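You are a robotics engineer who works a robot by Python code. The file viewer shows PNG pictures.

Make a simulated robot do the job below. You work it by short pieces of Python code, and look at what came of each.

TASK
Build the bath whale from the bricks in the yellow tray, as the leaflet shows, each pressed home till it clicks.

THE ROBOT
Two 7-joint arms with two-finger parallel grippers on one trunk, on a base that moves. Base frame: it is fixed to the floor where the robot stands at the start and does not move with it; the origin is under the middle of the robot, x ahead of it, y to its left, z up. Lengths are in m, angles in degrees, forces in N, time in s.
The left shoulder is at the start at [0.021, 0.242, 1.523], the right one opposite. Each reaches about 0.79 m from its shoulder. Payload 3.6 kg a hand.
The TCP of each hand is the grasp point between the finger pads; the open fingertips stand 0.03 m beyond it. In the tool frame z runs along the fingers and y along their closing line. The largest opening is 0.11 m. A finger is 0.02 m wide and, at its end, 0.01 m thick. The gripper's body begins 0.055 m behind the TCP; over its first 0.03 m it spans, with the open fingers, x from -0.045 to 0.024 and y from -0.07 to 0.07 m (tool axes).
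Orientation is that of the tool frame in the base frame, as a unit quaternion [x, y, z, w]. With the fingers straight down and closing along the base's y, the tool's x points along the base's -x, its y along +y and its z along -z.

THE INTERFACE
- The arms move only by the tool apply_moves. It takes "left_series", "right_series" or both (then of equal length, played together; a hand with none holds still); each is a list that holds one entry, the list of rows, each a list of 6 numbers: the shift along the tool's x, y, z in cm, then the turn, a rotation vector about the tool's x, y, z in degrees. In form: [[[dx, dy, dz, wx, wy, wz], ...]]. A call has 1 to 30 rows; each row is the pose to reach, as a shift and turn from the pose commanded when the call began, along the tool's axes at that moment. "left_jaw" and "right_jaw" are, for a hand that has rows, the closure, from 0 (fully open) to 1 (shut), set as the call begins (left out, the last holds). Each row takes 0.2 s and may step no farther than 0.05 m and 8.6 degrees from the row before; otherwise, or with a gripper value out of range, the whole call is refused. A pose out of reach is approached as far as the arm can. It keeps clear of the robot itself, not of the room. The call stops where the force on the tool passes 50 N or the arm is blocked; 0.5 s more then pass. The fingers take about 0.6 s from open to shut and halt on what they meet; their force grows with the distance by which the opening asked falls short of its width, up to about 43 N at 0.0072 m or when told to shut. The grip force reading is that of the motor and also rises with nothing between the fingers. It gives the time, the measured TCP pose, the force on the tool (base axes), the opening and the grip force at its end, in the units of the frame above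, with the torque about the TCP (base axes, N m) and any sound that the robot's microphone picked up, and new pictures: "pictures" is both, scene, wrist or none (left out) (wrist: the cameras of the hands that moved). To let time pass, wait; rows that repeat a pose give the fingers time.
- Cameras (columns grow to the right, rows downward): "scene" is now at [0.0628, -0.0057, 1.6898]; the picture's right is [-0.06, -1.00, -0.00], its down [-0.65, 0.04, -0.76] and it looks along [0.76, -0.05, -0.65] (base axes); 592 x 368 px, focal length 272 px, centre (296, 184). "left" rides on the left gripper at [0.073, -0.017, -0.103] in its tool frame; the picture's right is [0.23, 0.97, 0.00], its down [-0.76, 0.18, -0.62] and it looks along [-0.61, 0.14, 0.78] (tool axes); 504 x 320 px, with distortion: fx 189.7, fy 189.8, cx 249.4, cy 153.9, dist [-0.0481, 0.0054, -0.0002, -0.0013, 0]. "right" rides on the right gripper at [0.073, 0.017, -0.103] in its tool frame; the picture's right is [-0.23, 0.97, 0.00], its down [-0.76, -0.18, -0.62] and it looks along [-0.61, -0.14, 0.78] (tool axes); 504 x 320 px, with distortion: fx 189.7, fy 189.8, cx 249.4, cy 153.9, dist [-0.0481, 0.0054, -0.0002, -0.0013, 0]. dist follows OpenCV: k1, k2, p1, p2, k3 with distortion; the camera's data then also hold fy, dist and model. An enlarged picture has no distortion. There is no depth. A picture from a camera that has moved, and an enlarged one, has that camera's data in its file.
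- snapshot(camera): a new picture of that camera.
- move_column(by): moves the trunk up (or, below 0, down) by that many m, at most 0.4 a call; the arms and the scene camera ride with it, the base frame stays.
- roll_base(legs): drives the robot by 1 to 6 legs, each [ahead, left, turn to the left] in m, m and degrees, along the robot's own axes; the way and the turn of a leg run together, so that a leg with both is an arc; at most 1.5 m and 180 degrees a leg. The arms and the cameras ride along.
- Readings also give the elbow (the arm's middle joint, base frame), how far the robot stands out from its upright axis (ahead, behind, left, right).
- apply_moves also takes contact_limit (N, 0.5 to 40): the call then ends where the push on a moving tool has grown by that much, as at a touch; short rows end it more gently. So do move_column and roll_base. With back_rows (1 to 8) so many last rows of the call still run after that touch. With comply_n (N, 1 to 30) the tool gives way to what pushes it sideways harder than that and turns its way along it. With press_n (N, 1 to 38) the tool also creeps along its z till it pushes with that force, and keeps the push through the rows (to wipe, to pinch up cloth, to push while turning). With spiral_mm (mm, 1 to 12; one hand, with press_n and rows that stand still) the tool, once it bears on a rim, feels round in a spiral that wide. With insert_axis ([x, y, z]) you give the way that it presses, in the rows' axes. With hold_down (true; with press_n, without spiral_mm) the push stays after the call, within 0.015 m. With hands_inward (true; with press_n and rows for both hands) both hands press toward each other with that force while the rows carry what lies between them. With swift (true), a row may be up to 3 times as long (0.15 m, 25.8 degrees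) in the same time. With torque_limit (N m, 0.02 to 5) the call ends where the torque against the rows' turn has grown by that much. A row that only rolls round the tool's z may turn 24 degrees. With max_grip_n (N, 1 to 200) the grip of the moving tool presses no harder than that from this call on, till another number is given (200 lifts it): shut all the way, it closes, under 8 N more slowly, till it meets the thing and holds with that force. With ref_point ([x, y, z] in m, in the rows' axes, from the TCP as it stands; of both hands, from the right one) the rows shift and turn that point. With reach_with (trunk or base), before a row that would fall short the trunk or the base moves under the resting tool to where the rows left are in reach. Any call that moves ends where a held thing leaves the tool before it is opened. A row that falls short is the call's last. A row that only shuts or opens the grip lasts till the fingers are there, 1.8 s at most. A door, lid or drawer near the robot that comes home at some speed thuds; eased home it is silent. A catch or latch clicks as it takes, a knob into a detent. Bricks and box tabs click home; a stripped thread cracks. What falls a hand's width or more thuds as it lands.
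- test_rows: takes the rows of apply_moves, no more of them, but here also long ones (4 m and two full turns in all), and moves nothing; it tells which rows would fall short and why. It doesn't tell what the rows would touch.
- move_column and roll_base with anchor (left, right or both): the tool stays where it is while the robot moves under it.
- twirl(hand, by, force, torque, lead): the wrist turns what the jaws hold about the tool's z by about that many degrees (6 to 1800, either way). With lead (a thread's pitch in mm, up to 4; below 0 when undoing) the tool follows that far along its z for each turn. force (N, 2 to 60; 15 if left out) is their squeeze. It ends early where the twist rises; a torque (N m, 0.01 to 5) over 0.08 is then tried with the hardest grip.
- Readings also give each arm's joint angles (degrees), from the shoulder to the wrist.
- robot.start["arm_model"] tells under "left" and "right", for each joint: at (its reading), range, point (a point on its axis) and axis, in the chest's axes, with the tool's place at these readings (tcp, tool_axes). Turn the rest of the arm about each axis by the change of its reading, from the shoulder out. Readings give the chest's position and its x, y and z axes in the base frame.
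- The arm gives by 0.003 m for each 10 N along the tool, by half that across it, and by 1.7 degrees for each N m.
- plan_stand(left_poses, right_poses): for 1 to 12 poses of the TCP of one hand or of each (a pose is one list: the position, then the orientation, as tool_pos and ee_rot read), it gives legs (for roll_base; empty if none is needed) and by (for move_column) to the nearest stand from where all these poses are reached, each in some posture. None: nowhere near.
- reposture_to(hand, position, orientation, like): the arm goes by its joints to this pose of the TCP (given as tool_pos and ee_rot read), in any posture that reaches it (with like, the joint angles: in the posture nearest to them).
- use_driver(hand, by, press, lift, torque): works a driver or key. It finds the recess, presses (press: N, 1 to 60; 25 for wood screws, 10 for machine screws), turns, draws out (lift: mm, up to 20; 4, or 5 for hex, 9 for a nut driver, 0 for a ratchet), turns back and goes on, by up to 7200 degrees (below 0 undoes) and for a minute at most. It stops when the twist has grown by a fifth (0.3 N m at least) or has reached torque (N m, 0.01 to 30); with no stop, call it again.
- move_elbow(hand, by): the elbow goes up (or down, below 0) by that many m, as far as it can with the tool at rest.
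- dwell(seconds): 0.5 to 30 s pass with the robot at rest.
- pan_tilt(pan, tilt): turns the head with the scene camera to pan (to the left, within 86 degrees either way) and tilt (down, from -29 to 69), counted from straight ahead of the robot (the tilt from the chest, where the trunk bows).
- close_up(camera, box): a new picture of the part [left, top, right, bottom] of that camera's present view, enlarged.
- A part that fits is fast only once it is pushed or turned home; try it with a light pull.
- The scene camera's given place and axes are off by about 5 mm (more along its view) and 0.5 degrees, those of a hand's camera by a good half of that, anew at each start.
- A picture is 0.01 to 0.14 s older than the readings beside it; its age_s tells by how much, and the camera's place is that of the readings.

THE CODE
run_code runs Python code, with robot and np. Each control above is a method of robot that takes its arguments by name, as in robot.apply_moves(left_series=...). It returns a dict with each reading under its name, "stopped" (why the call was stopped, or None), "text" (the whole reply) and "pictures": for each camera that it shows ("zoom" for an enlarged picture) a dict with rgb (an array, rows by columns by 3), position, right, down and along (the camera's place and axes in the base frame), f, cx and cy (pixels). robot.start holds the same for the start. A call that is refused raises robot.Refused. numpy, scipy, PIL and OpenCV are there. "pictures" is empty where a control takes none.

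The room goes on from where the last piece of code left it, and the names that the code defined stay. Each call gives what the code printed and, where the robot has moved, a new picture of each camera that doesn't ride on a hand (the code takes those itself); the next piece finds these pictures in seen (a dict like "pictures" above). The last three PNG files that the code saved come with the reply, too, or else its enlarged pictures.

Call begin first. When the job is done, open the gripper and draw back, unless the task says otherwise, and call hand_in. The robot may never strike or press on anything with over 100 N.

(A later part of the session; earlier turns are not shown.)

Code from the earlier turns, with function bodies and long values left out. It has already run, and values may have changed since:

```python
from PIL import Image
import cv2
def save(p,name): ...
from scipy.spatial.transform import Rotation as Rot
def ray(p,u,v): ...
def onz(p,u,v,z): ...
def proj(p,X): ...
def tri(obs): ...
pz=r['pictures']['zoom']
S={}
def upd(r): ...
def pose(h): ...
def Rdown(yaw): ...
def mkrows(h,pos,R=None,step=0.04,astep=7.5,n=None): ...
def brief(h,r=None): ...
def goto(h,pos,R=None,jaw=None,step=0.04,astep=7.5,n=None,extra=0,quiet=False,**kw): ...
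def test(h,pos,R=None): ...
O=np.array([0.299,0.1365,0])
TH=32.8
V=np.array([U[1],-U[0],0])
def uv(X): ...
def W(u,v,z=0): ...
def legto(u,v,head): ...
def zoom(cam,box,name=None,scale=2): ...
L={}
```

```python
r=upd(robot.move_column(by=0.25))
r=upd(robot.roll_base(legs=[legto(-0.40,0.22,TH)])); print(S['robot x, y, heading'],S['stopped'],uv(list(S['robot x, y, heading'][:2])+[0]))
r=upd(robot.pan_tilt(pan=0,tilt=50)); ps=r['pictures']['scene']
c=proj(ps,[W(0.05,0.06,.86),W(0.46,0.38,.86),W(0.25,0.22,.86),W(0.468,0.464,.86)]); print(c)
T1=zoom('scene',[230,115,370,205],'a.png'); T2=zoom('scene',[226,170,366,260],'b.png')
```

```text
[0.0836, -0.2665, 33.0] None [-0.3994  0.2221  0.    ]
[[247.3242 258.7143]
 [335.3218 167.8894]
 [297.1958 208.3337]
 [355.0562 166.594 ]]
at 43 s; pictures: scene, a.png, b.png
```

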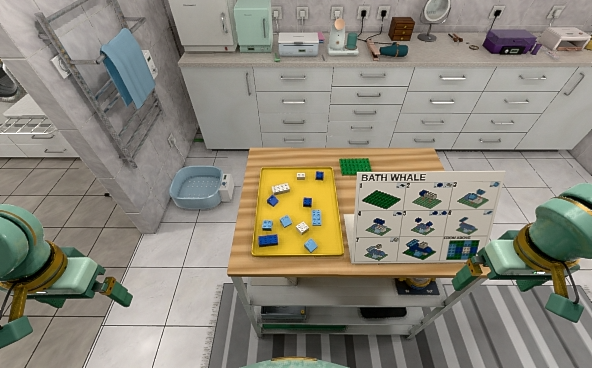

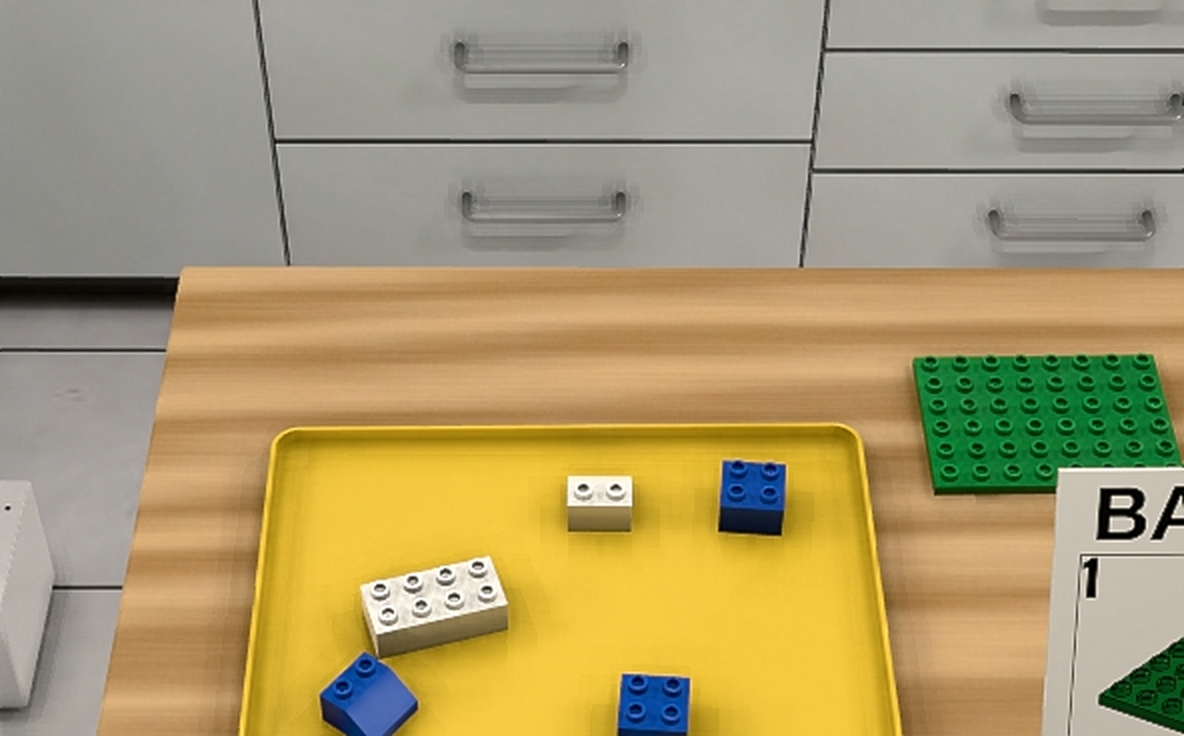

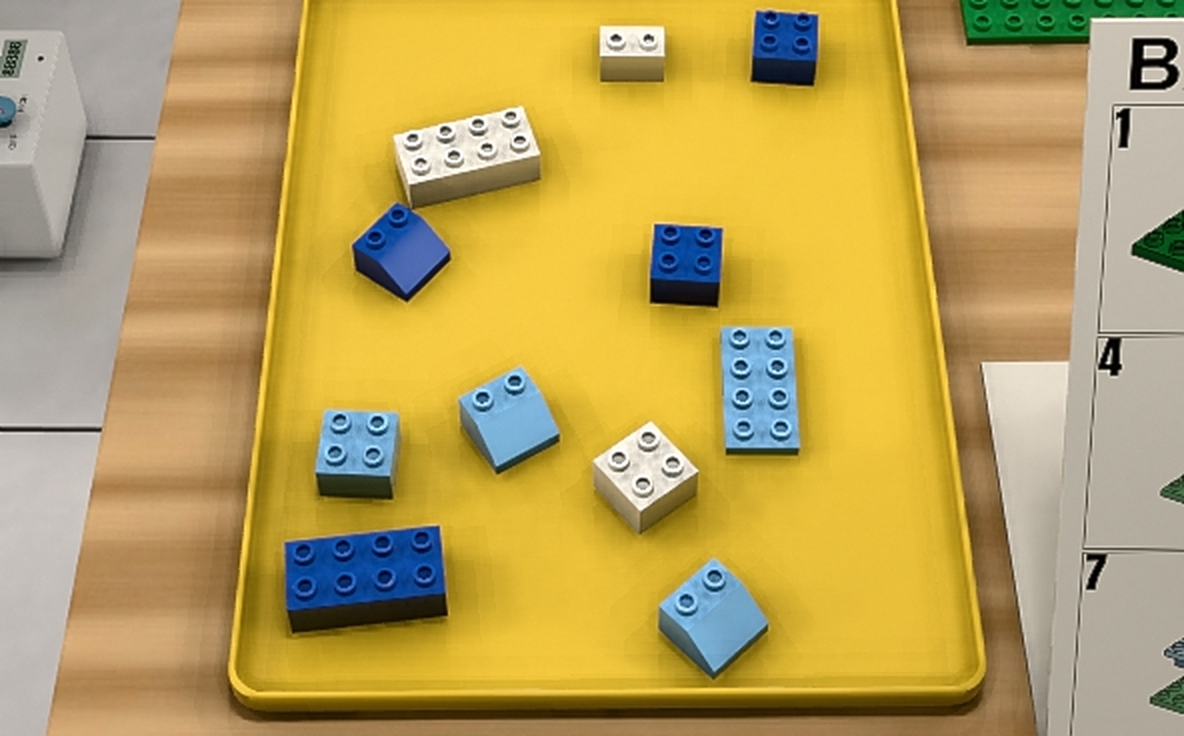

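```python
pts=dict(blue22a=(785,32),white24=(466,141),blueslope=(402,240),blue22b=(686,247),tail=(760,383),lb22=(358,439),slopeA=(508,410),white22=(645,461),blue24=(363,564),slopeB=(712,608),white12=(632,40))
print(tri([(T2,363/2,564/2),(pz,273,305)]), tri([(T2,645/2,461/2),(pz,326,233)]), tri([(T2,785/2,32/2),(pz,281,107)]),tri([(T1,1047/2,416/2),(pz,335,59)]))
B={}
for n,(a,b) in pts.items():
    B[n]=onz(T2,a/2,b/2,0.878); print(n,uv(B[n]))
for a,b in [(913,358),(1153,355),(935,490)]: print(uv(onz(T1,a/2,b/2,0.86)))
for n,(a,b) in dict(nl=(228,274),fl=(250,148),fr=(435,149)).items(): print(n,uv(onz(ps,a,b,0.855)))
for n,(a,b) in dict(wall=(145,235),wall2=(190,150),bath1=(232,203),bath2=(190,210),bath3=(222,170),cab=(250,150)).items(): print(n,uv(onz(ps,a,b,0.0)))
```

```text
(array([0.4619, 0.095 , 0.8739]), [0.0006, 0.0006]) (array([0.563 , 0.0234, 0.8773]), [0.0004, 0.0004]) (array([0.8128, 0.098 , 0.8766]), [0.0014, 0.0014]) (array([0.9543, 0.0011, 0.8548]), [0.0, 0.0])
blue22a [0.4079 0.3101 0.878 ]
white24 [0.3367 0.1559 0.878 ]
blueslope [0.2775 0.1293 0.878 ]
blue22b [0.274  0.2581 0.878 ]
tail [0.2002 0.2882 0.878 ]
lb22 [0.1711 0.1171 0.878 ]
slopeA [0.1859 0.18   0.878 ]
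white22 [0.1607 0.2382 0.878 ]
blue24 [0.1115 0.1235 0.878 ]
slopeB [0.0922 0.2641 0.878 ]
white12 [0.4022 0.2347 0.878 ]
[0.5153 0.4022 0.86  ]
[0.5182 0.5298 0.86  ]
[0.4196 0.4036 0.86  ]
nl [0.0013 0.0052 0.855 ]
fl [0.5897 0.0058 0.855 ]
fr [0.5863 0.8422 0.855 ]
wall [ 0.6405 -0.8476  0.    ]
wall2 [ 1.5323 -0.7635  0.    ]
bath1 [ 0.9245 -0.2806  0.    ]
bath2 [ 0.857  -0.5874  0.    ]
bath3 [ 1.278  -0.4226  0.    ]
cab [ 1.5346 -0.2121  0.    ]
at 43 s; pictures: none, as the robot has not moved
```

```python
def P(X,yaw): return [float(x) for x in list(X)+list(Rdown(yaw).as_quat())]
def standinfo(r):
    print(r['text'])
    x,y,h=S['robot x, y, heading']
    for l in r.get('legs') or []:
        c,s=np.cos(np.radians(h+l[2]/2)),np.sin(np.radians(h+l[2]/2))
        x+=c*l[0]-s*l[1]; y+=s*l[0]+c*l[1]; h+=l[2]
    print(' -> u,v',uv([x,y,0]),'head rel',h-TH)
PL=W(0.472,0.468,0.885)
standinfo(robot.plan_stand(right_poses=[P(PL,TH)]))
standinfo(robot.plan_stand(left_poses=[P(PL,TH)]))
standinfo(robot.plan_stand(right_poses=[P(PL,TH),P(W(0.11,0.12,.885),TH),P(W(0.41,0.31,.885),TH)]))
standinfo(robot.plan_stand(right_poses=[P(W(0.11,0.12,.885),TH),P(W(0.41,0.31,.885),TH)]))
standinfo(robot.plan_stand(left_poses=[P(W(0.11,0.12,.885),TH),P(W(0.34,0.15,.885),TH)]))
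```

```text
legs: [[0.075, -0.075, 0.0], [0.0, 0.0, 30.0]]
by: -0.6
 -> u,v [-0.3241  0.297   0.    ] head rel 30.200000000000003
legs: [[0.6, -0.9, 0.0]]
by: -0.3
 -> u,v [0.2037 1.1202 0.    ] head rel 0.20000000000000284
legs: [[0.075, 0.0, 0.0], [0.0, 0.0, 30.0]]
by: -0.6
 -> u,v [-0.3244  0.222   0.    ] head rel 30.200000000000003
legs: [[0.075, 0.0, 0.0], [0.0, 0.0, 30.0]]
by: -0.6
 -> u,v [-0.3244  0.222   0.    ] head rel 30.200000000000003
legs: [[0.075, -0.075, 0.0], [0.0, 0.0, -15.0]]
by: -0.5
 -> u,v [-0.3241  0.297   0.    ] head rel -14.799999999999997
at 43 s; pictures: scene
```

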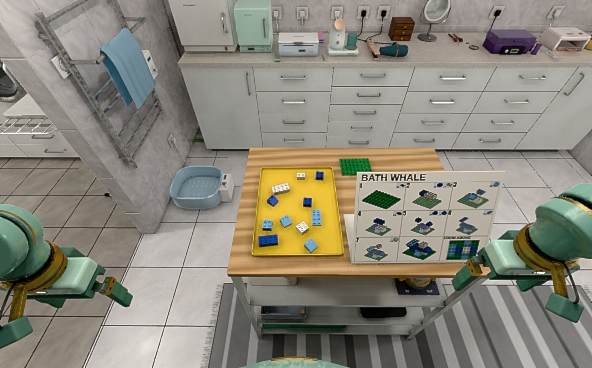

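```python
for u in (0.45,0.48,0.51,0.54):
    print(u); standinfo(robot.plan_stand(right_poses=[P(W(u,0.42,.885),TH),P(W(u,0.42,.95),TH)]))
am=robot.start['arm_model']
for h in ('left','right'):
    pt=np.array(am[h]['point']); print(np.linalg.norm(pt[3]-pt[1]),np.linalg.norm(pt[5]-pt[3]),np.linalg.norm(np.array(am[h]['tcp'])-pt[5]))
```

```text
0.45
legs: [[0.75, 0.525, 0.0], [0.0, 0.0, -15.0]]
by: -0.4
 -> u,v [ 0.3488 -0.3053  0.    ] head rel -14.799999999999997
0.48
legs: [[0.75, 0.525, 0.0]]
by: -0.4
 -> u,v [ 0.3488 -0.3053  0.    ] head rel 0.20000000000000284
0.51
legs: [[0.825, 0.525, 0.0], [0.0, 0.0, -15.0]]
by: -0.4
 -> u,v [ 0.4238 -0.3056  0.    ] head rel -14.799999999999997
0.54
legs: [[0.825, 0.525, 0.0], [0.0, 0.0, -15.0]]
by: -0.4
 -> u,v [ 0.4238 -0.3056  0.    ] head rel -14.799999999999997
0.3133662553626347 0.2895095680629571 0.18991916701586492
0.31340577531372965 0.28951072518993143 0.19001634140252255
at 43 s; pictures: scene
```

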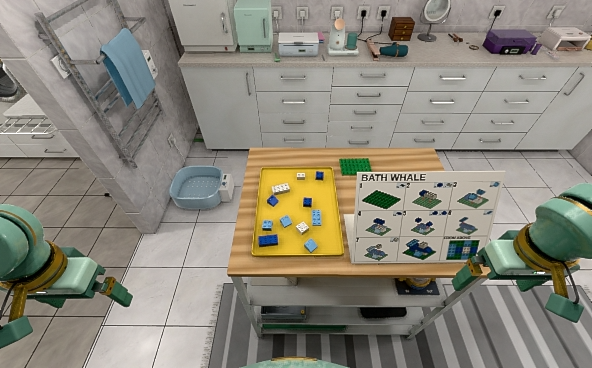

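```python
def RB(a,l,z):
    x,y,h=S['robot x, y, heading']; c,s=np.cos(np.radians(h)),np.sin(np.radians(h))
    return np.array([x+c*a-s*l,y+s*a+c*l,z])
def head(): return S['robot x, y, heading'][2]
r=upd(robot.reposture_to(hand='left',position=list(map(float,RB(0.33,0.2,1.15))),orientation=list(map(float,Rdown(head()).as_quat())),like=[14.4,-4.1,-10.2,93.9,53.4,-141.3,65.9]))
brief('left'); print(S['left_joint angles'],S['stands out'])
r=upd(robot.pan_tilt(pan=70,tilt=42)); pa=r['pictures']['scene']
```

```text
left pos [0.25   0.0803 1.1501] z [ 0.0025 -0.0013 -1.    ] yaw 32.99 F [-0.4, 1.1, 0.1] w 0.1099 gf 0.1 stop None
[27.8, 35.7, -47.3, 110.7, 90.9, -127.3, 96.6] [0.384, 0.323, 0.482, 0.617]
at 48 s; pictures: scene
```

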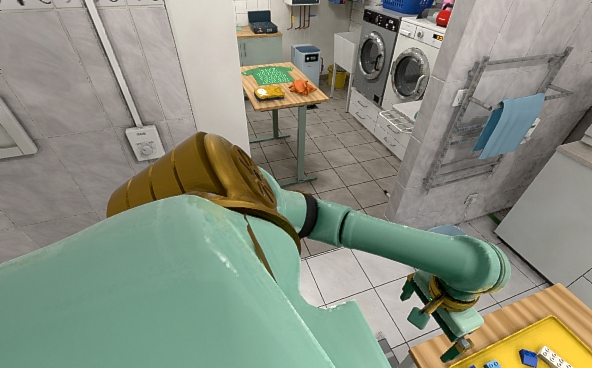

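```python
for n,(a,b) in dict(frameR=(398,228),frameR2=(386,214),thr=(310,256),tile=(340,248)).items(): print(n,uv(onz(pa,a,b,0.0)))
# left frame edge: intersect the ray with plane v=-0.85
for a,b in [(250,150),(240,20),(198,130)]:
    o,d=ray(pa,a,b); t=(-0.85-(o-O)@V)/(d@V); print(uv(o+t*d))
for a,b in [(425,190),(480,160),(490,60),(570,50)]:
    o,d=ray(pa,a,b); t=(-0.72-(o-O)@V)/(d@V); print('rail',uv(o+t*d))
r=upd(robot.move_elbow(hand='left',by=-0.12)); print(S['left_joint angles'],S['stands out'],S['left_elbow']); brief('left')
```

```text
frameR [ 0.8744 -0.8881  0.    ]
frameR2 [ 0.8689 -1.0483  0.    ]
thr [ 0.1116 -0.8755  0.    ]
tile [ 0.3482 -0.8671  0.    ]
[-0.2382 -0.85    1.0103]
[-0.2242 -0.85    1.5013]
[-0.4281 -0.85    1.1429]
rail [ 0.7568 -0.72    0.5957]
rail [ 1.101  -0.72    0.7388]
rail [ 0.791  -0.72    1.3335]
rail [ 1.2891 -0.72    1.336 ]
[12.3, 14.4, -20.4, 110.4, 90.6, -159.7, 97.4] [0.38, 0.323, 0.374, 0.617] [0.0052, 0.0586, 1.2279]
left pos [0.2513 0.0826 1.1489] z [-0.0008 -0.0044 -1.    ] yaw 33.24 F [-0.1, 0.7, 1.0] w 0.1099 gf 0.1 stop None
at 49 s; pictures: scene
```

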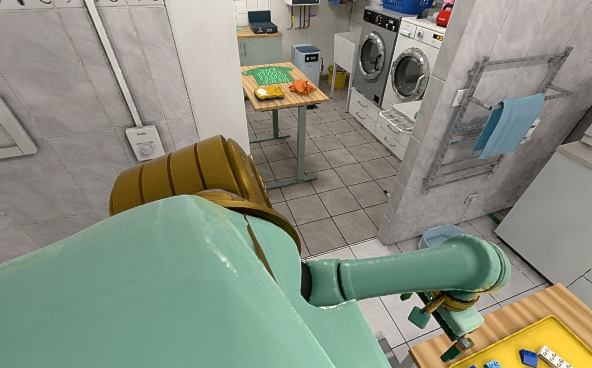

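```python
def where():
    x,y,h=S['robot x, y, heading']; print('base uv',uv([x,y,0])[:2],'rel head',round(h-TH,1),'stop',S['stopped'],'out',S['stands out'])
r=upd(robot.roll_base(legs=[legto(-0.38,-0.38,TH)])); where()
r=upd(robot.pan_tilt(pan=0,tilt=55)); save(r['pictures']['scene'],'a.png')
r=upd(robot.roll_base(legs=[legto(0.30,-0.38,TH)])); where()
```

```text
base uv [-0.3877 -0.3887] rel head 0.6 stop None out [0.383, 0.323, 0.399, 0.593]
base uv [ 0.3055 -0.3779] rel head 0.6 stop None out [0.383, 0.303, 0.39, 0.62]
at 63 s; pictures: scene, a.png
```

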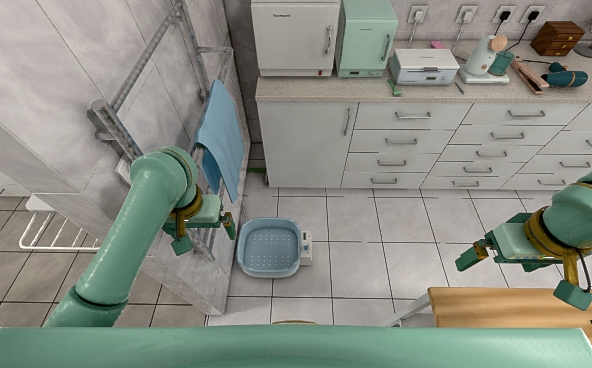

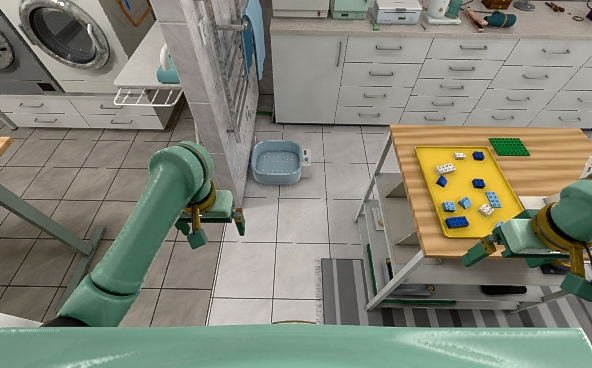

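```python
r=upd(robot.roll_base(legs=[[0,0,-40]])); where()
r=upd(robot.roll_base(legs=[legto(0.39,-0.345,head())])); where()
brief('right'); print(uv(pose('right')[0]),S['right_joint angles'])
r=upd(robot.pan_tilt(pan=-50,tilt=52))
test('right',W(0.27,0.18,1.15),Rdown(TH-90))
```

```text
base uv [ 0.3046 -0.3788] rel head -39.2 stop None out [0.383, 0.295, 0.399, 0.593]
base uv [ 0.3909 -0.346 ] rel head -39.1 stop None out [0.381, 0.32, 0.391, 0.618]
right pos [0.6448 0.2538 1.2028] z [ 0.0243  0.0045 -0.9997] yaw -7.11 F [-0.5, -0.4, 0.4] w 0.1103 gf 0.1 stop None
[0.3542 0.0887 1.2028] [20.6, 88.1, -49.9, 135.5, -137.8, 82.8, -152.4]
every row is in reach
at 69 s; pictures: scene
```

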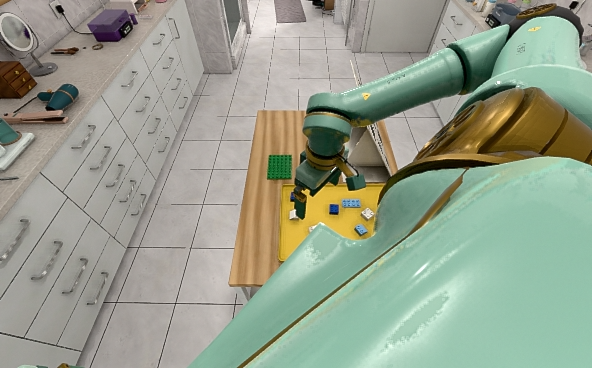

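```python
goto('right',W(0.25,0.2,1.12),Rdown(TH-90))
r=upd(robot.move_column(by=-0.2,anchor='right')); print(r['text'])
r=robot.snapshot(camera='right'); pr=r['pictures']['right']
def saves(p,name,scale=2):
    im=Image.fromarray(p['rgb'] if isinstance(p,dict) else p); im.resize((int(im.width*scale),int(im.height*scale)),Image.LANCZOS).save(name)
saves(pr,'a.png')
```

```text
right pos [0.6145 0.1051 1.1241] z [-0.0008  0.0027 -1.    ] yaw -57.13 F [0.0, 0.2, 0.2] w 0.1103 gf 0.1 stop None
time_s: 74.0
left_tool_pos: [0.7923, 0.794, 1.056]
left_ee_rot: [0.055, 0.998, 0.004, 0.006]
left_ft_force: [-0.6, 0.2, 0.8]
left_ft_torque: [0.01, 0.0, 0.04]
left_grip_width: 0.1099
left_grip_force: 0.1
left_joint angles: [24.2, 37.5, -46.0, 118.1, 90.0, -129.8, 101.1]
left_elbow: [0.6345, 1.0332, 1.2025]
right_tool_pos: [0.6163, 0.107, 1.1246]
right_ee_rot: [0.478, 0.878, 0.001, -0.002]
right_ft_force: [-0.8, 0.1, 0.9]
right_ft_torque: [0.03, 0.02, -0.02]
right_grip_width: 0.1103
right_grip_force: 0.2
right_joint angles: [18.5, 107.9, -56.4, 118.6, -107.0, 57.1, -126.9]
right_elbow: [0.3978, 0.0917, 1.5067]
the left forearm leant on something, up to 29 N
trunk travel left (down, up): [-0.544, 0.219]
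robot x, y, heading: [0.4402, 0.6387, -6.3]
stands out: [0.386, 0.32, 0.489, 0.61]
chest position: [0.4467, 0.6374, 1.4318]
chest axes: [[0.9935, -0.1128, -0.0168], [0.1129, 0.9936, 0.0008], [0.0166, -0.0027, 0.9999]]
head pan, tilt: [-50.0, 51.9]
stops so far: 1
stopped: the arm was blocked (left forearm on something outside, left, 1.18 m up); the commanded pose is now the measured one
at 74 s; pictures: scene, a.png
```

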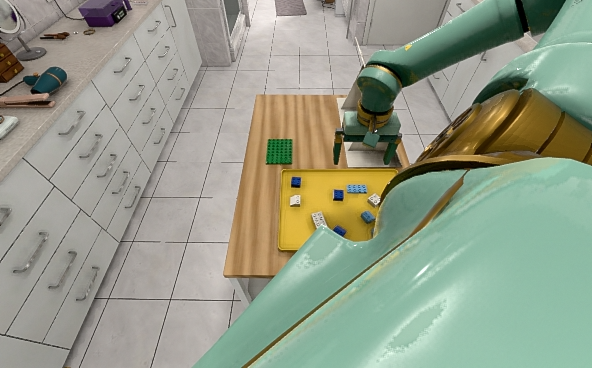

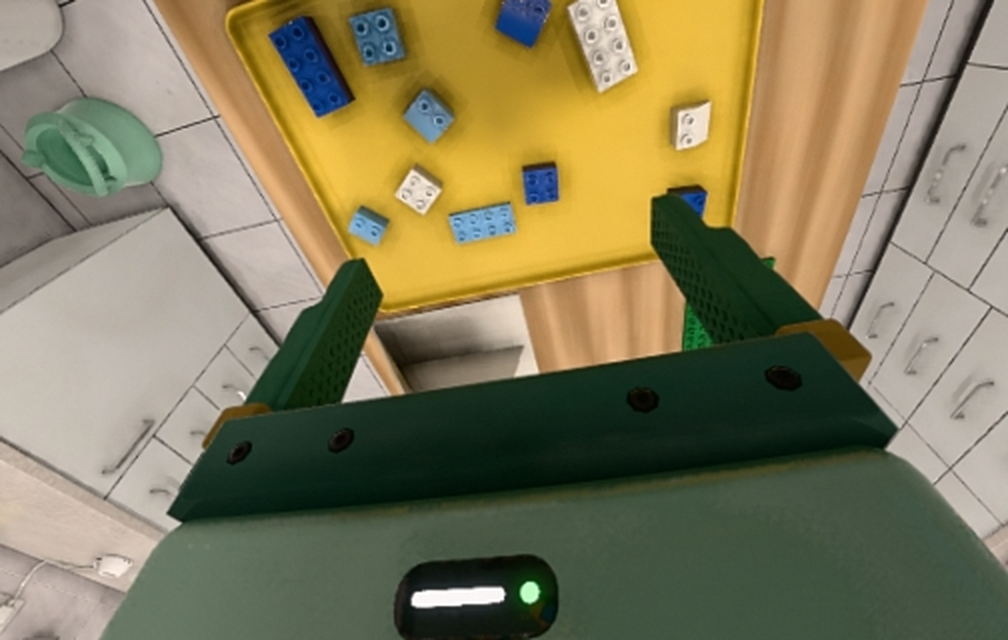

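```python
print(uv(S['left_elbow']),uv(S['left_tool_pos']))
r=upd(robot.pan_tilt(pan=55,tilt=35)); pa=r['pictures']['scene']; saves(pa,'a.png'); print(r['text'])
```

```text
[ 0.7678 -0.572   1.2025] [ 0.7708 -0.2854  1.056 ]
time_s: 76.2
left_tool_pos: [0.7938, 0.7953, 1.0542]
left_ee_rot: [0.056, 0.998, 0.005, 0.006]
left_ft_force: [-0.4, 0.5, -1.4]
left_ft_torque: [-0.02, -0.03, 0.0]
left_grip_width: 0.1099
left_grip_force: 0.1
left_joint angles: [24.2, 37.3, -46.0, 117.7, 89.7, -129.7, 100.8]
left_elbow: [0.6362, 1.0314, 1.2011]
right_tool_pos: [0.6159, 0.1076, 1.1244]
right_ee_rot: [0.477, 0.879, 0.0, -0.001]
right_ft_force: [0.0, -0.3, 1.1]
right_ft_torque: [0.02, 0.0, 0.01]
right_grip_width: 0.1103
right_grip_force: 0.0
right_joint angles: [18.5, 107.8, -56.5, 118.6, -107.1, 57.1, -126.8]
right_elbow: [0.4001, 0.0947, 1.5059]
the left forearm leant on something, up to 7 N
trunk travel left (down, up): [-0.544, 0.219]
robot x, y, heading: [0.4402, 0.6387, -6.3]
stands out: [0.386, 0.32, 0.489, 0.609]
chest position: [0.4464, 0.638, 1.4311]
chest axes: [[0.9935, -0.1129, -0.0162], [0.1129, 0.9936, 0.0003], [0.016, -0.0021, 0.9999]]
head pan, tilt: [54.8, 35.1]
stops so far: 1
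at 76 s; pictures: scene, a.png
```

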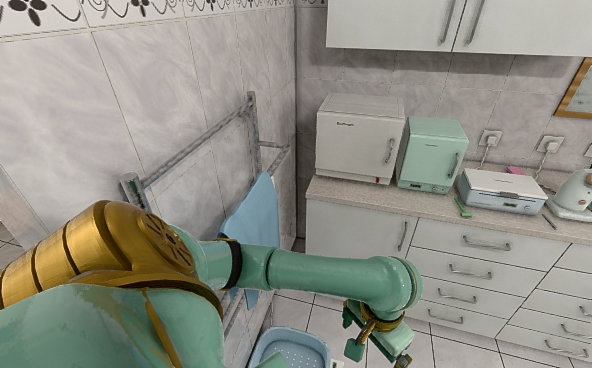

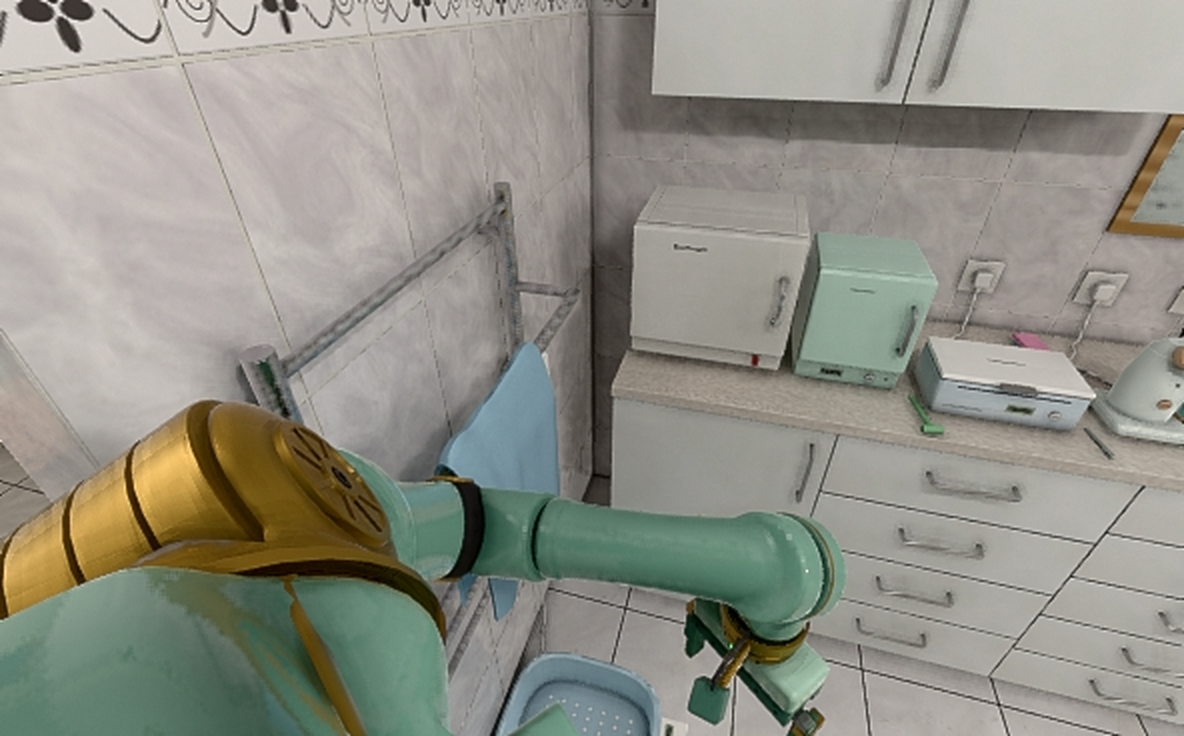

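```python
r=upd(robot.roll_base(legs=[[0,0,-12]])); where(); print([l for l in r['text'].split('\n') if 'lean' in l or 'stop' in l]); print(uv(S['left_elbow']))
r=upd(robot.roll_base(legs=[legto(0.31,-0.345,head())])); where(); print([l for l in r['text'].split('\n') if 'lean' in l or 'stop' in l]); print(uv(S['left_elbow']),uv(S['right_tool_pos']),uv(S['left_tool_pos']))
r=upd(robot.pan_tilt(pan=65,tilt=38)); pa=r['pictures']['scene']; saves(pa,'a.png')
```

```text
base uv [ 0.3907 -0.3464] rel head -51.5 stop None out [0.384, 0.316, 0.492, 0.59]
['stops so far: 1']
[ 0.8029 -0.4646  1.1958]
base uv [ 0.3085 -0.34  ] rel head -51.6 stop None out [0.382, 0.317, 0.493, 0.588]
['stops so far: 1']
[ 0.7182 -0.4614  1.1972] [0.0571 0.1531 1.1273] [ 0.668  -0.2066  1.0573]
at 81 s; pictures: scene, a.png
```

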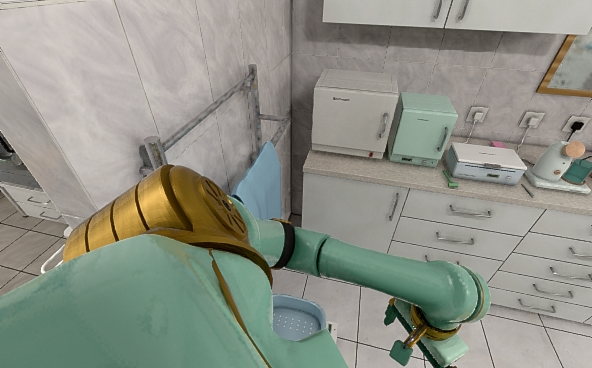

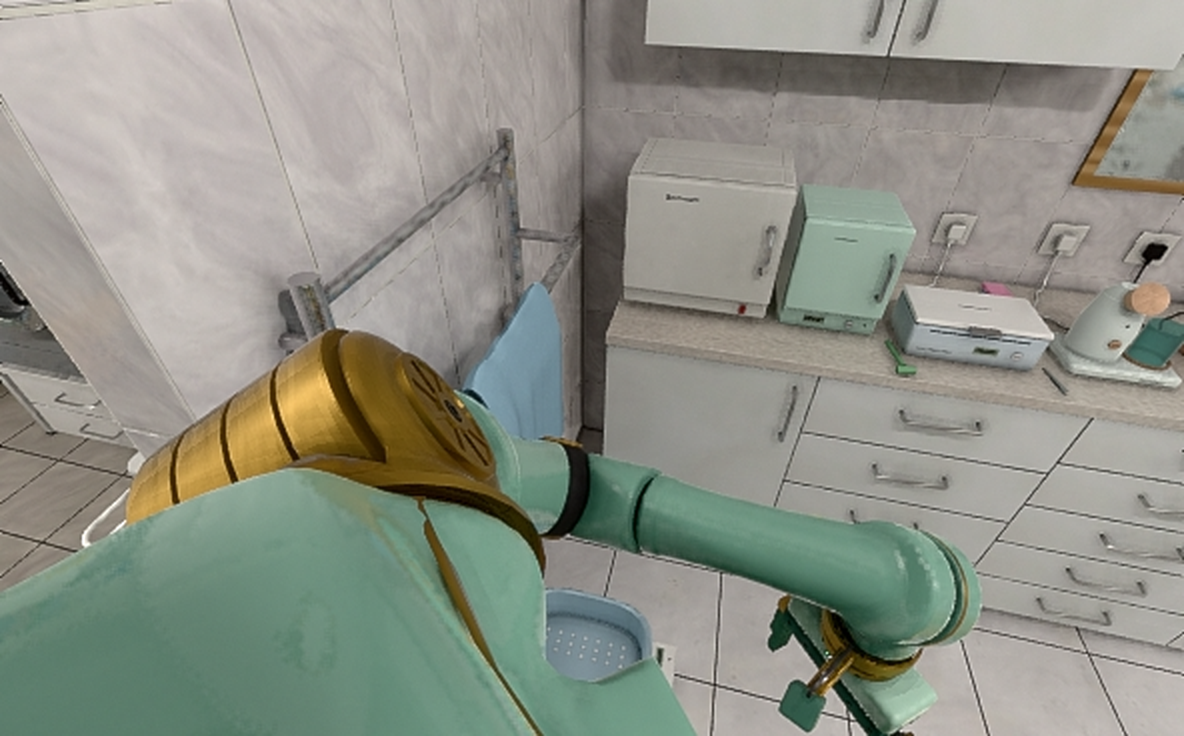

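```python
def warn(r):
    ls=[l for l in r['text'].split('\n') if any(k in l for k in ('lean','stopped','sound','click','short','heard','touch','slid','felt','went','thud'))]
    if ls: print('   !!',ls)
goto('right',W(0.22,0.17,1.12),Rdown(TH-90))
for i in range(3):
    r=upd(robot.move_column(by=-0.05,anchor='right')); warn(r); print(uv(S['left_elbow']),uv(S['left_tool_pos']),uv(S['right_elbow']),S['chest position'],S['stands out'])
    if uv(S['left_elbow'])[1]<-0.52: break
r=upd(robot.pan_tilt(pan=-35,tilt=52))
for (u,v) in [(0.52,0.05),(0.52,0.19),(0.52,0.26),(0.09,0.264)]:
    test('right',W(u,v,0.885),Rdown(TH-90))
```

```text
right pos [0.5774 0.1121 1.1221] z [-0.0043  0.0046 -1.    ] yaw -56.97 F [0.3, 0.3, -0.1] w 0.1103 gf 0.0 stop None
[ 0.7799 -0.4437  1.211 ] [ 0.6692 -0.2057  1.0093] [-0.052   0.0751  1.3091] [0.3777, 0.6152, 1.3826] [0.4, 0.317, 0.525, 0.586]
[ 0.7944 -0.4372  1.181 ] [ 0.6687 -0.2066  0.9604] [-0.0539  0.0775  1.2843] [0.3843, 0.6118, 1.3354] [0.4, 0.317, 0.528, 0.591]
[ 0.8051 -0.4284  1.1422] [ 0.6681 -0.2058  0.9097] [-0.0515  0.0835  1.251 ] [0.394, 0.6075, 1.2864] [0.401, 0.317, 0.529, 0.593]
every row is in reach
every row is in reach
every row is in reach
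every row is in reach
at 89 s; pictures: scene
```

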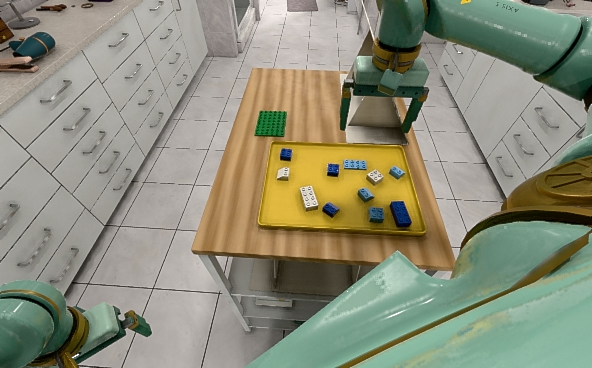

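```python
def look(cam,X,mag,name=None,scale=2):
    p=robot.snapshot(camera=cam)['pictures'][cam]
    H,Wd=p['rgb'].shape[:2]
    c=proj(p,X)[0]; w=Wd/mag/2; h=H/mag/2
    cx=np.clip(c[0],w,Wd-w); cy=np.clip(c[1],h,H-h)
    z=zoom(cam,np.round([cx-w,cy-h,cx+w,cy+h]),name,scale)
    z['tcp']=np.array(S[cam+'_tool_pos']) if cam!='scene' else None
    z['q']=np.array(S[cam+'_ee_rot']) if cam!='scene' else None
    return z
goto('right',W(0.19,0.2,0.96),Rdown(TH-90),extra=2)
r=robot.snapshot(camera='right'); pr=r['pictures']['right']; saves(pr,'a.png')
z=look('right',B['white22'],3,'b.png'); print({k:v for k,v in z.items() if k!='rgb'},z['rgb'].shape); print({k:v for k,v in pr.items() if k!='rgb'})
z=look('right',B['white22'],6,'c.png'); print({k:v for k,v in z.items() if k!='rgb'},z['rgb'].shape)
print(S['right_tool_pos'],S['right_ee_rot'],S['right_joint angles'])
```

```text
right pos [0.5657 0.0708 0.9605] z [-0.0026  0.0037 -1.    ] yaw -57.23 F [0.2, -0.2, 0.4] w 0.1103 gf 0.1 stop None
{'position': array([0.539 , 0.1406, 1.0651]), 'right': array([ 0.9411,  0.338 , -0.0002]), 'down': array([ 0.2653, -0.7383,  0.6201]), 'along': array([ 0.2095, -0.5836, -0.7845]), 'f': 559.7, 'cx': 295.3, 'cy': 219.4, 'age_s': 0.042, 'tcp': array([0.5657, 0.0708, 0.9605]), 'q': array([ 0.479,  0.878,  0.001, -0.002])} (319, 504, 3)
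{'position': array([0.539 , 0.1406, 1.0651]), 'right': array([ 0.9411,  0.338 , -0.0002]), 'down': array([ 0.2653, -0.7383,  0.6201]), 'along': array([ 0.2095, -0.5836, -0.7845]), 'f': 189.7, 'cx': 249.4, 'cy': 153.9, 'fy': 189.8, 'dist': array([-0.0481,  0.0054, -0.0002, -0.0013,  0.    ]), 'model': 'radial', 'age_s': 0.042}
{'position': array([0.539 , 0.1406, 1.0651]), 'right': array([ 0.9411,  0.338 , -0.0002]), 'down': array([ 0.2653, -0.7383,  0.6201]), 'along': array([ 0.2095, -0.5836, -0.7845]), 'f': 1114.1, 'cx': 337.1, 'cy': 277.1, 'age_s': 0.042, 'tcp': array([0.5657, 0.0708, 0.9605]), 'q': array([ 0.479,  0.878,  0.001, -0.002])} (319, 504, 3)
[0.5657, 0.0708, 0.9605] [0.479, 0.878, 0.001, -0.002] [26.1, 78.7, -40.9, 106.9, -131.2, 90.4, -143.6]
at 91 s; pictures: scene, a.png, b.png, c.png
```

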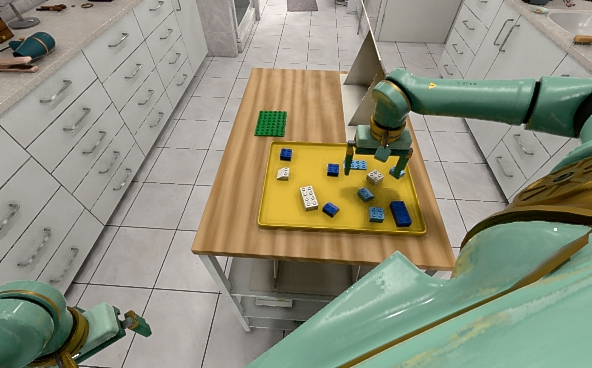

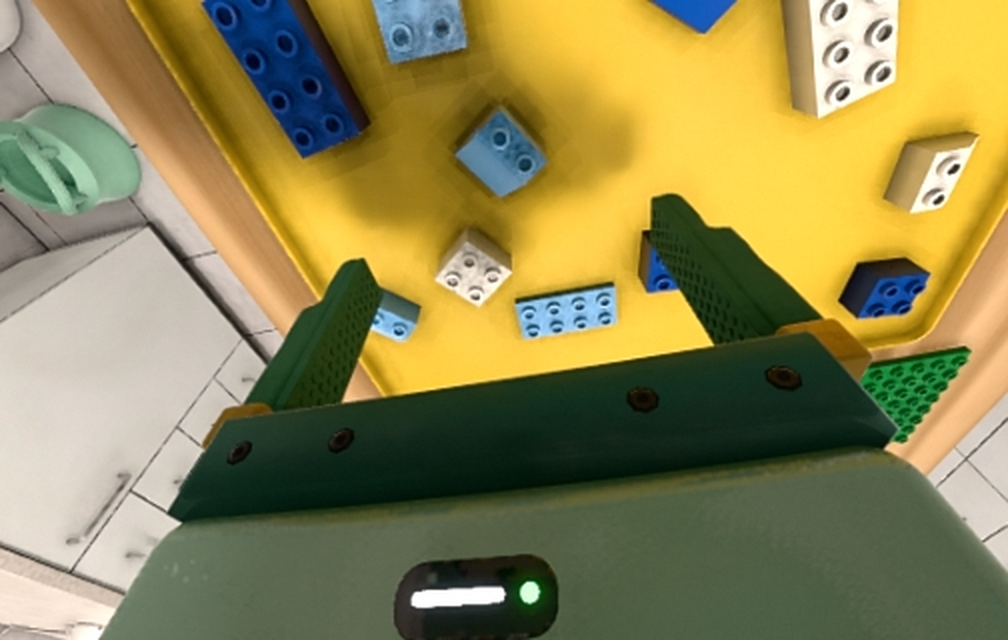

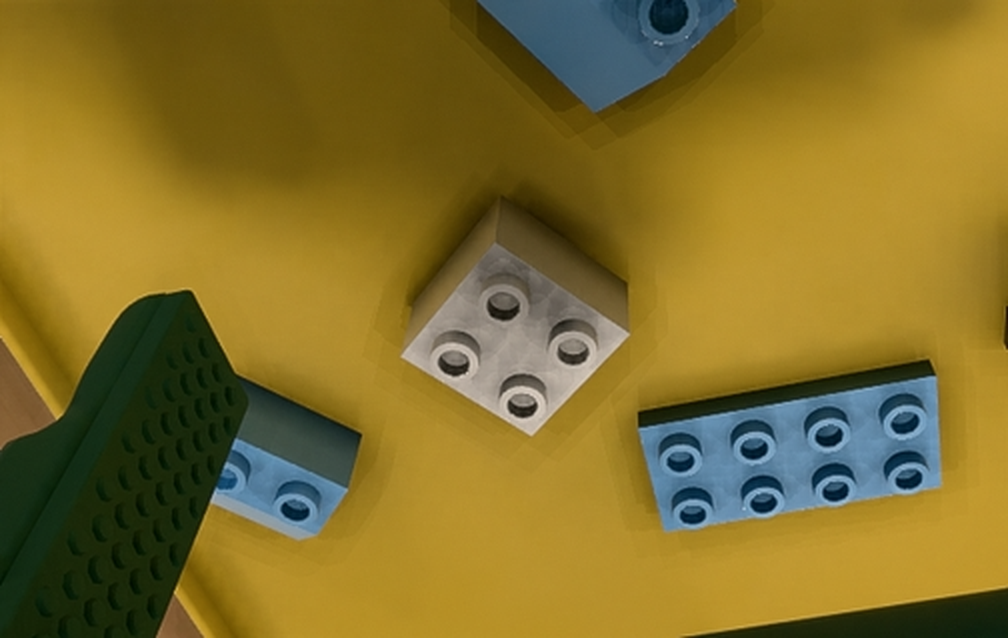

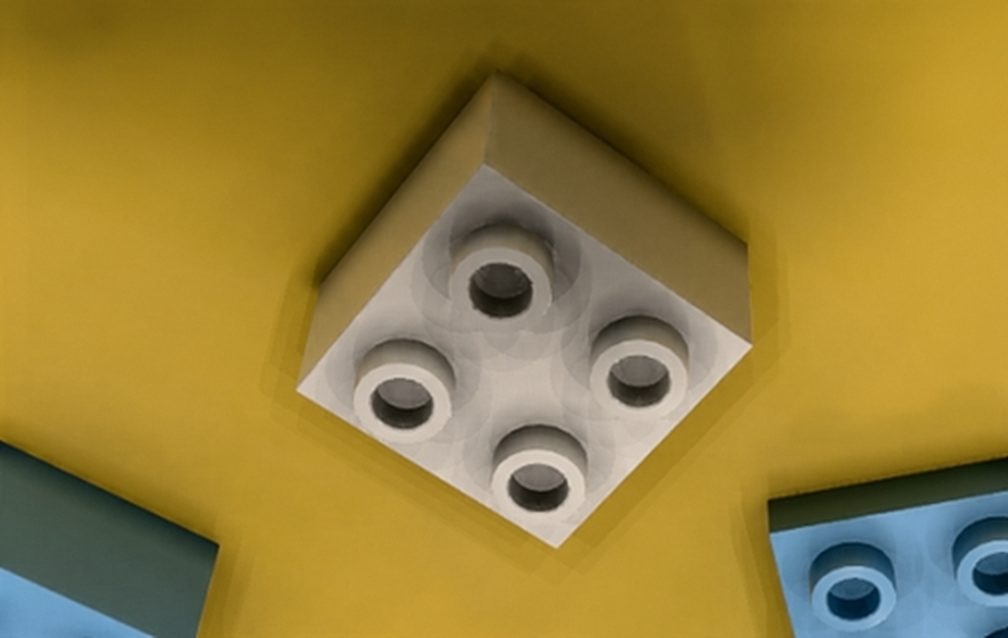

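```python
from scipy.optimize import least_squares
from scipy.ndimage import map_coordinates, gaussian_filter
DIM=dict(p=0.016,gap=0.0002,h=0.0192,hp=0.0064,ro=0.0047,ri=0.0031,hs=0.0045,lip=0.0052)
def model(kind,D=None,ds=0.0016):
    """samples: points, tangents, two face normals each. frame: bottom centre, x along length; slope falls toward +x"""
    D=D or DIM; p=D['p']
    nx,ny,h,slope={'22':(2,2,D['h'],0),'24':(4,2,D['h'],0),'p24':(4,2,D['hp'],0),'s22':(2,2,D['h'],1),'base':(8,6,D['hp'],0),'12':(2,1,D['h'],0)}[kind]
    a=nx*p/2-D['gap']/2; b=ny*p/2-D['gap']/2
    prof=[(-a,0),(a,0),(a,D['lip']),(0,h),(-a,h)] if slope else [(-a,0),(a,0),(a,h),(-a,h)]
    n=len(prof); nrm=[]
    for i in range(n):
        d=np.subtract(prof[(i+1)%n],prof[i]); d=d/np.linalg.norm(d); nrm.append(np.array([d[1],0,-d[0]]))
    Pn=[];Tn=[];N1=[];N2=[];G=[]
    def seg(A,Bq,n1,n2,g,m):
        A=np.array(A,float);Bq=np.array(Bq,float); Lq=np.linalg.norm(Bq-A)
        for t in (np.arange(m)+1)/(m+1):
            Pn.append(A+t*(Bq-A));Tn.append((Bq-A)/Lq);N1.append(n1);N2.append(n2);G.append(g)
    cnt=lambda L:int(max(2,round(L/ds)))
    for i in range(n):
        x,z=prof[i]; x2,z2=prof[(i+1)%n]
        seg((x,-b,z),(x,b,z),nrm[i-1],nrm[i],1 if z==0 else 0,ny*10)
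        m= nx*10 if (z==z2 and abs(x2-x)>0.02) else (10 if abs(z2-z)+abs(x2-x)>0.01 else 3)
        for s in(-1,1): seg((x,s*b,z),(x2,s*b,z2),nrm[i],np.array([0,s,0.]),1 if (z==0 and z2==0) else 0,m)
    up=np.array([0,0,1.])
    for i in range(nx):
        if slope and i==1: continue
        for j in range(ny):
            c=np.array([(i-(nx-1)/2)*p,(j-(ny-1)/2)*p,h+D['hs']])
            for rr,g,m in((D['ro'],2,16),(D['ri'],3,12)):
                for t in np.arange(m)*2*np.pi/m:
                    Pn.append(c+rr*np.array([np.cos(t),np.sin(t),0]));Tn.append([-np.sin(t),np.cos(t),0]);N1.append(up);N2.append(up);G.append(g)
    return dict(P=np.array(Pn),T=np.array(Tn),N1=np.array(N1),N2=np.array(N2),G=np.array(G),kind=kind,h=h,a=a,b=b)
MOD={k:model(k) for k in('22','24','p24','s22','base','12')}
CAL={'right':np.zeros(6),'left':np.zeros(6),'scene':np.zeros(6)}
def camRt(im,cal=None):
    if cal is None: cal=CAL[im.get('cam','right')]
    Rn=np.stack([im['right'],im['down'],im['along']],1); u_,_,v_=np.linalg.svd(Rn); Rn=u_@v_
    return Rn@Rot.from_rotvec(cal[3:]).as_matrix(), np.array(im['position'])+Rn@cal[:3]
def pj(im,X,cal=None):
    R,t=camRt(im,cal); c=(X-t)@R
    return np.stack([im['f']*c[...,0]/c[...,2]+im['cx'],im['f']*c[...,1]/c[...,2]+im['cy']],-1)
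def unpj(im,u,v,z,cal=None):
    R,t=camRt(im,cal); d=R@np.array([(u-im['cx'])/im['f'],(v-im['cy'])/im['f'],1]); return t+d*(z-t[2])/d[2]
def pose6(q):  # x,y,z,yaw(deg),[rx,ry deg]
    R=Rot.from_euler('z',q[3],degrees=True)
    if len(q)>4: R=R*Rot.from_rotvec([q[4],q[5],0],degrees=True)
    return R.as_matrix(),np.array(q[:3])
def grads(im,s):
    key=('g',s)
    if key not in im:
        I=np.sqrt(im['rgb'].astype(float)+4)*16
        im[key]=(np.stack([gaussian_filter(I[...,c],s,order=(0,1)) for c in range(3)]),np.stack([gaussian_filter(I[...,c],s,order=(1,0)) for c in range(3)]))
    return im[key]
def gmag(im,s,uvp,n):
    gx,gy=grads(im,s); co=[uvp[...,1],uvp[...,0]]; out=0
    for c in range(3): out=out+(map_coordinates(gx[c],co,order=1)*n[...,0]+map_coordinates(gy[c],co,order=1)*n[...,1])**2
    return np.sqrt(out)
def visible(im,M,q,mask=None):
    R,t=pose6(q); X=M['P']@R.T+t; _,c=camRt(im); d=c-X; d/=np.linalg.norm(d,axis=1)[:,None]
    v=((M['N1']@R.T*d).sum(1)>0.05)|((M['N2']@R.T*d).sum(1)>0.05)
    uvp=pj(im,X); H,Wd=im['rgb'].shape[:2]
    v&=(uvp[:,0]>3)&(uvp[:,0]<Wd-4)&(uvp[:,1]>3)&(uvp[:,1]<H-4)
    tt=pj(im,X+1e-4*M['T']@R.T)-uvp; ln=np.linalg.norm(tt,axis=1); tt/=ln[:,None]+1e-12
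    if mask is not None: v&=mask(im,X,M)
    return v,uvp,np.stack([-tt[:,1],tt[:,0]],1),X
def coarse(im,M,q,rng=0.008,yr=10,ys=2.5,mask=None):
    best=(-1,None); R,c=camRt(im); dist=np.linalg.norm(c-q[:3]); px=dist/im['f']; st=max(2*px,0.0005); s=2.0
    g=np.arange(-rng,rng+1e-9,st); dx,dy=[a.ravel() for a in np.meshgrid(g,g)]; D=np.stack([dx,dy,0*dx],1)
    for dyaw in np.arange(-yr,yr+.1,ys):
        qq=np.array(q,float); qq[3]+=dyaw; v,uvp,n,X=visible(im,M,qq,mask); idx=np.where(v)[0]; idx=idx[::max(1,len(idx)//150)]
        uu=pj(im,X[idx][None]+D[:,None]); sc=np.sqrt(gmag(im,s,uu,n[idx][None])).mean(1); k=sc.argmax()
        if sc[k]>best[0]: qq[:3]+=D[k]; best=(sc[k],qq)
    return best[1]
def match(im,M,q,rad,s=0.8,mask=None,thr=2.0):
    v,uvp,n,X=visible(im,M,q,mask); idx=np.where(v)[0]; o=np.arange(-rad,rad+.01,0.25)
    g=gmag(im,s,uvp[idx][:,None]+o[None,:,None]*n[idx][:,None],n[idx][:,None])
    k=(g*np.exp(-0.5*(o/(rad*0.9))**2)).argmax(1)
    for _ in range(6):
        ar=np.arange(len(idx)); kk=np.clip(k,1,len(o)-2); k=np.where(g[ar,kk+1]>g[ar,kk],kk+1,np.where(g[ar,kk-1]>g[ar,kk],kk-1,kk))
    ok=(k>0)&(k<len(o)-1)&(g[ar,k]>thr)
    w=np.clip(g-0.6*g[ar,k][:,None],0,None)*(np.abs(o[None]-o[k][:,None])<=1.3); off=(w*o).sum(1)/(w.sum(1)+1e-9)
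    idx=idx[ok]; return dict(idx=idx,uv=uvp[idx]+off[ok,None]*n[idx],n=n[idx],w=np.clip(g[ar,k][ok]/8,0.3,1),nv=int(v.sum()))
def resid(im,M,q,m,cal=None):
    R,t=pose6(q); return ((pj(im,M['P'][m['idx']]@R.T+t,cal)-m['uv'])*m['n']).sum(1)*m['w']
def fit(ims,M,q,free=(0,1,2,3),rads=(4,3,2,1.5),mask=None):
    if isinstance(ims,dict): ims=[ims]
    q=np.array(q,float); free=list(free); sc=np.array([1e-3]*3+[1,1,1])[free]
    for rad in rads:
        ms=[match(im,M,q,rad,mask=mask) for im in ims]
        def f(x):
            qq=q.copy(); qq[free]+=x*sc; return np.concatenate([resid(im,M,qq,m) for im,m in zip(ims,ms)])
        r=least_squares(f,np.zeros(len(free)),loss='cauchy',f_scale=max(0.4,rad/4)); q[free]+=r.x*sc
    e=f(0*r.x); return q,dict(n=len(e),nv=sum(m['nv'] for m in ms),med=round(float(np.median(np.abs(e))),2),inl=int((np.abs(e)<0.6).sum()))
def overlay(im,items,name,scale=2,mask=None):
    I=cv2.resize(im['rgb'],None,fx=scale,fy=scale,interpolation=cv2.INTER_CUBIC).copy()
    for M,q in items:
        v,uvp,n,X=visible(im,M,q,mask)
        for a in uvp[v]: cv2.circle(I,tuple(int(round(b*16)) for b in (a+0.5)*scale-0.5),14,(255,0,0),-1,cv2.LINE_AA,4)
    if name: Image.fromarray(I).save(name)
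    return I
z['cam']='right'
c=np.array([unpj(z,a/2,b/2,0.873) for a,b in [(485,165),(752,347),(556,548),(297,390)]]); print(c,np.linalg.norm(c-np.roll(c,1,0),axis=1))
q=np.r_[c.mean(0)[:2],0.873-0.0192,np.degrees(np.arctan2(*(c[1]-c[0])[1::-1]))]
q,info=fit(z,MOD['22'],q,rads=(8,6,4,3,2)); print(q,info); overlay(z,[(MOD['22'],q)],'a.png');
```

```text
[[ 0.5569  0.0366  0.873 ]
 [ 0.5886  0.0258  0.873 ]
 [ 0.5778 -0.0059  0.873 ]
 [ 0.5461  0.0049  0.873 ]] [0.0335 0.0335 0.0335 0.0335]
[  0.5655   0.0228   0.8651 -18.6497] {'n': 248, 'nv': 262, 'med': 0.22, 'inl': 189}
at 91 s; pictures: a.png
```

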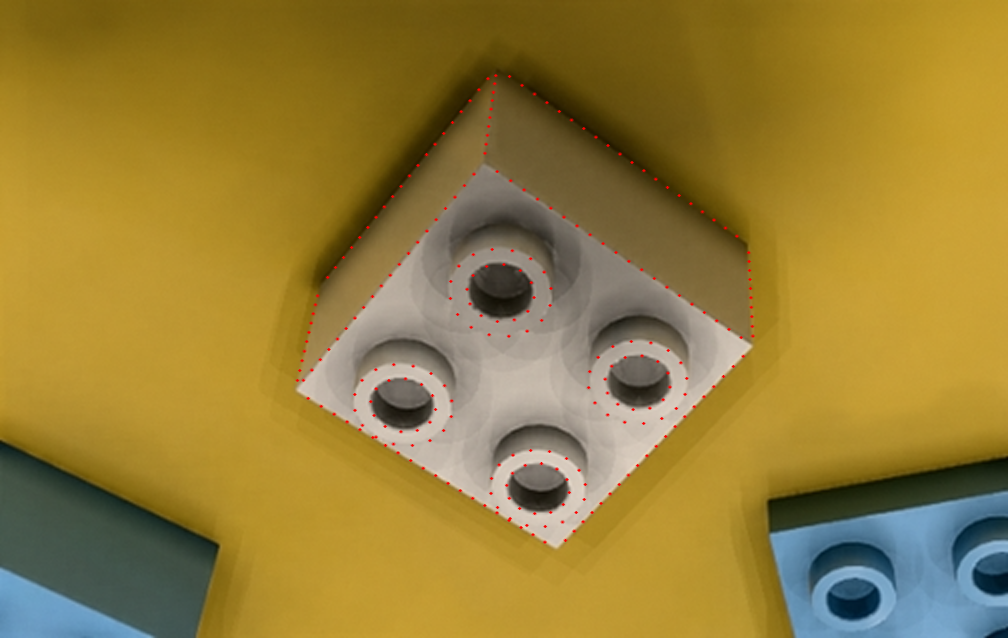

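```python
def look(cam,X,mag,name=None,scale=2):
    p=robot.snapshot(camera=cam)['pictures'][cam]
    H,Wd=p['rgb'].shape[:2]
    c=proj(p,X)[0]; w=Wd/mag/2; h=H/mag/2
    cx=np.clip(c[0],w,Wd-w); cy=np.clip(c[1],h,H-h)
    z=dict(zoom(cam,np.round([cx-w,cy-h,cx+w,cy+h]),name,scale)); z['cam']=cam
    if cam!='scene': z['tcp']=np.array(S[cam+'_tool_pos']); z['q']=np.array(S[cam+'_ee_rot'])
    return z
def ydir(yaw): return np.array([np.cos(np.radians(yaw)),np.sin(np.radians(yaw)),0])
Xw=np.array([0.5655,0.0228,0.875]); VIEWS=[]
for yaw,zz,back in [(-90,0.95,0.03),(-135,0.96,0.03),(-180,0.95,0.03),(-180,1.0,0.05),(-225,0.95,0.01)]:
    X=Xw-back*ydir(TH+yaw); X[2]=zz
    rows=mkrows('right',X,Rdown(TH+yaw)); t=robot.test_rows(right_series=[rows])['text']
    if 'every row' not in t: print(t); continue
    r=goto('right',X,Rdown(TH+yaw),extra=2); warn(r); print(S['right_joint angles'],uv(S['right_elbow']))
    VIEWS.append([look('right',Xw,6),look('right',Xw,2.5)])
Image.fromarray(np.vstack([np.hstack([cv2.resize(v[k]['rgb'],(378,240)) for v in VIEWS]) for k in (0,1)])).save('a.png')
```

```text
right pos [0.5503 0.0482 0.9516] z [-0.0008  0.0027 -1.    ] yaw -57.23 F [0.4, 0.7, 0.0] w 0.1103 gf 0.0 stop None
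[23.3, 81.2, -40.9, 103.6, -127.0, 84.7, -146.0] [-0.0633  0.0672  1.2268]
right pos [0.5725 0.0519 0.9573] z [ 0.0063 -0.0078 -1.    ] yaw -101.93 F [0.8, 0.2, 0.1] w 0.1103 gf 0.1 stop None
[25.1, 76.1, -37.7, 102.2, -133.2, 92.2, -103.3] [-0.0513  0.0744  1.204 ]
right pos [0.5911 0.0367 0.9475] z [ 0.  0. -1.] yaw -147.48 F [0.3, 0.2, -0.3] w 0.1103 gf 0.1 stop None
[26.1, 69.8, -34.2, 95.2, -138.5, 97.8, -64.8] [-0.034   0.0783  1.1773]
right pos [0.6074 0.0527 1.0012] z [-0.0011  0.0038 -1.    ] yaw -146.9 F [-0.9, 1.4, -0.3] w 0.1103 gf 0.1 stop None
[33.8, 70.5, -34.4, 99.8, -141.0, 109.2, -66.6] [-0.0277  0.0868  1.187 ]
right pos [0.5744 0.0202 0.9489] z [ 0.006  -0.0006 -1.    ] yaw 167.6 F [-0.3, 0.0, -0.4] w 0.1103 gf 0.1 stop None
[17.0, 69.5, -22.3, 94.7, -140.6, 100.4, -25.2] [-0.0451  0.0673  1.1672]
at 99 s; pictures: scene, a.png
```

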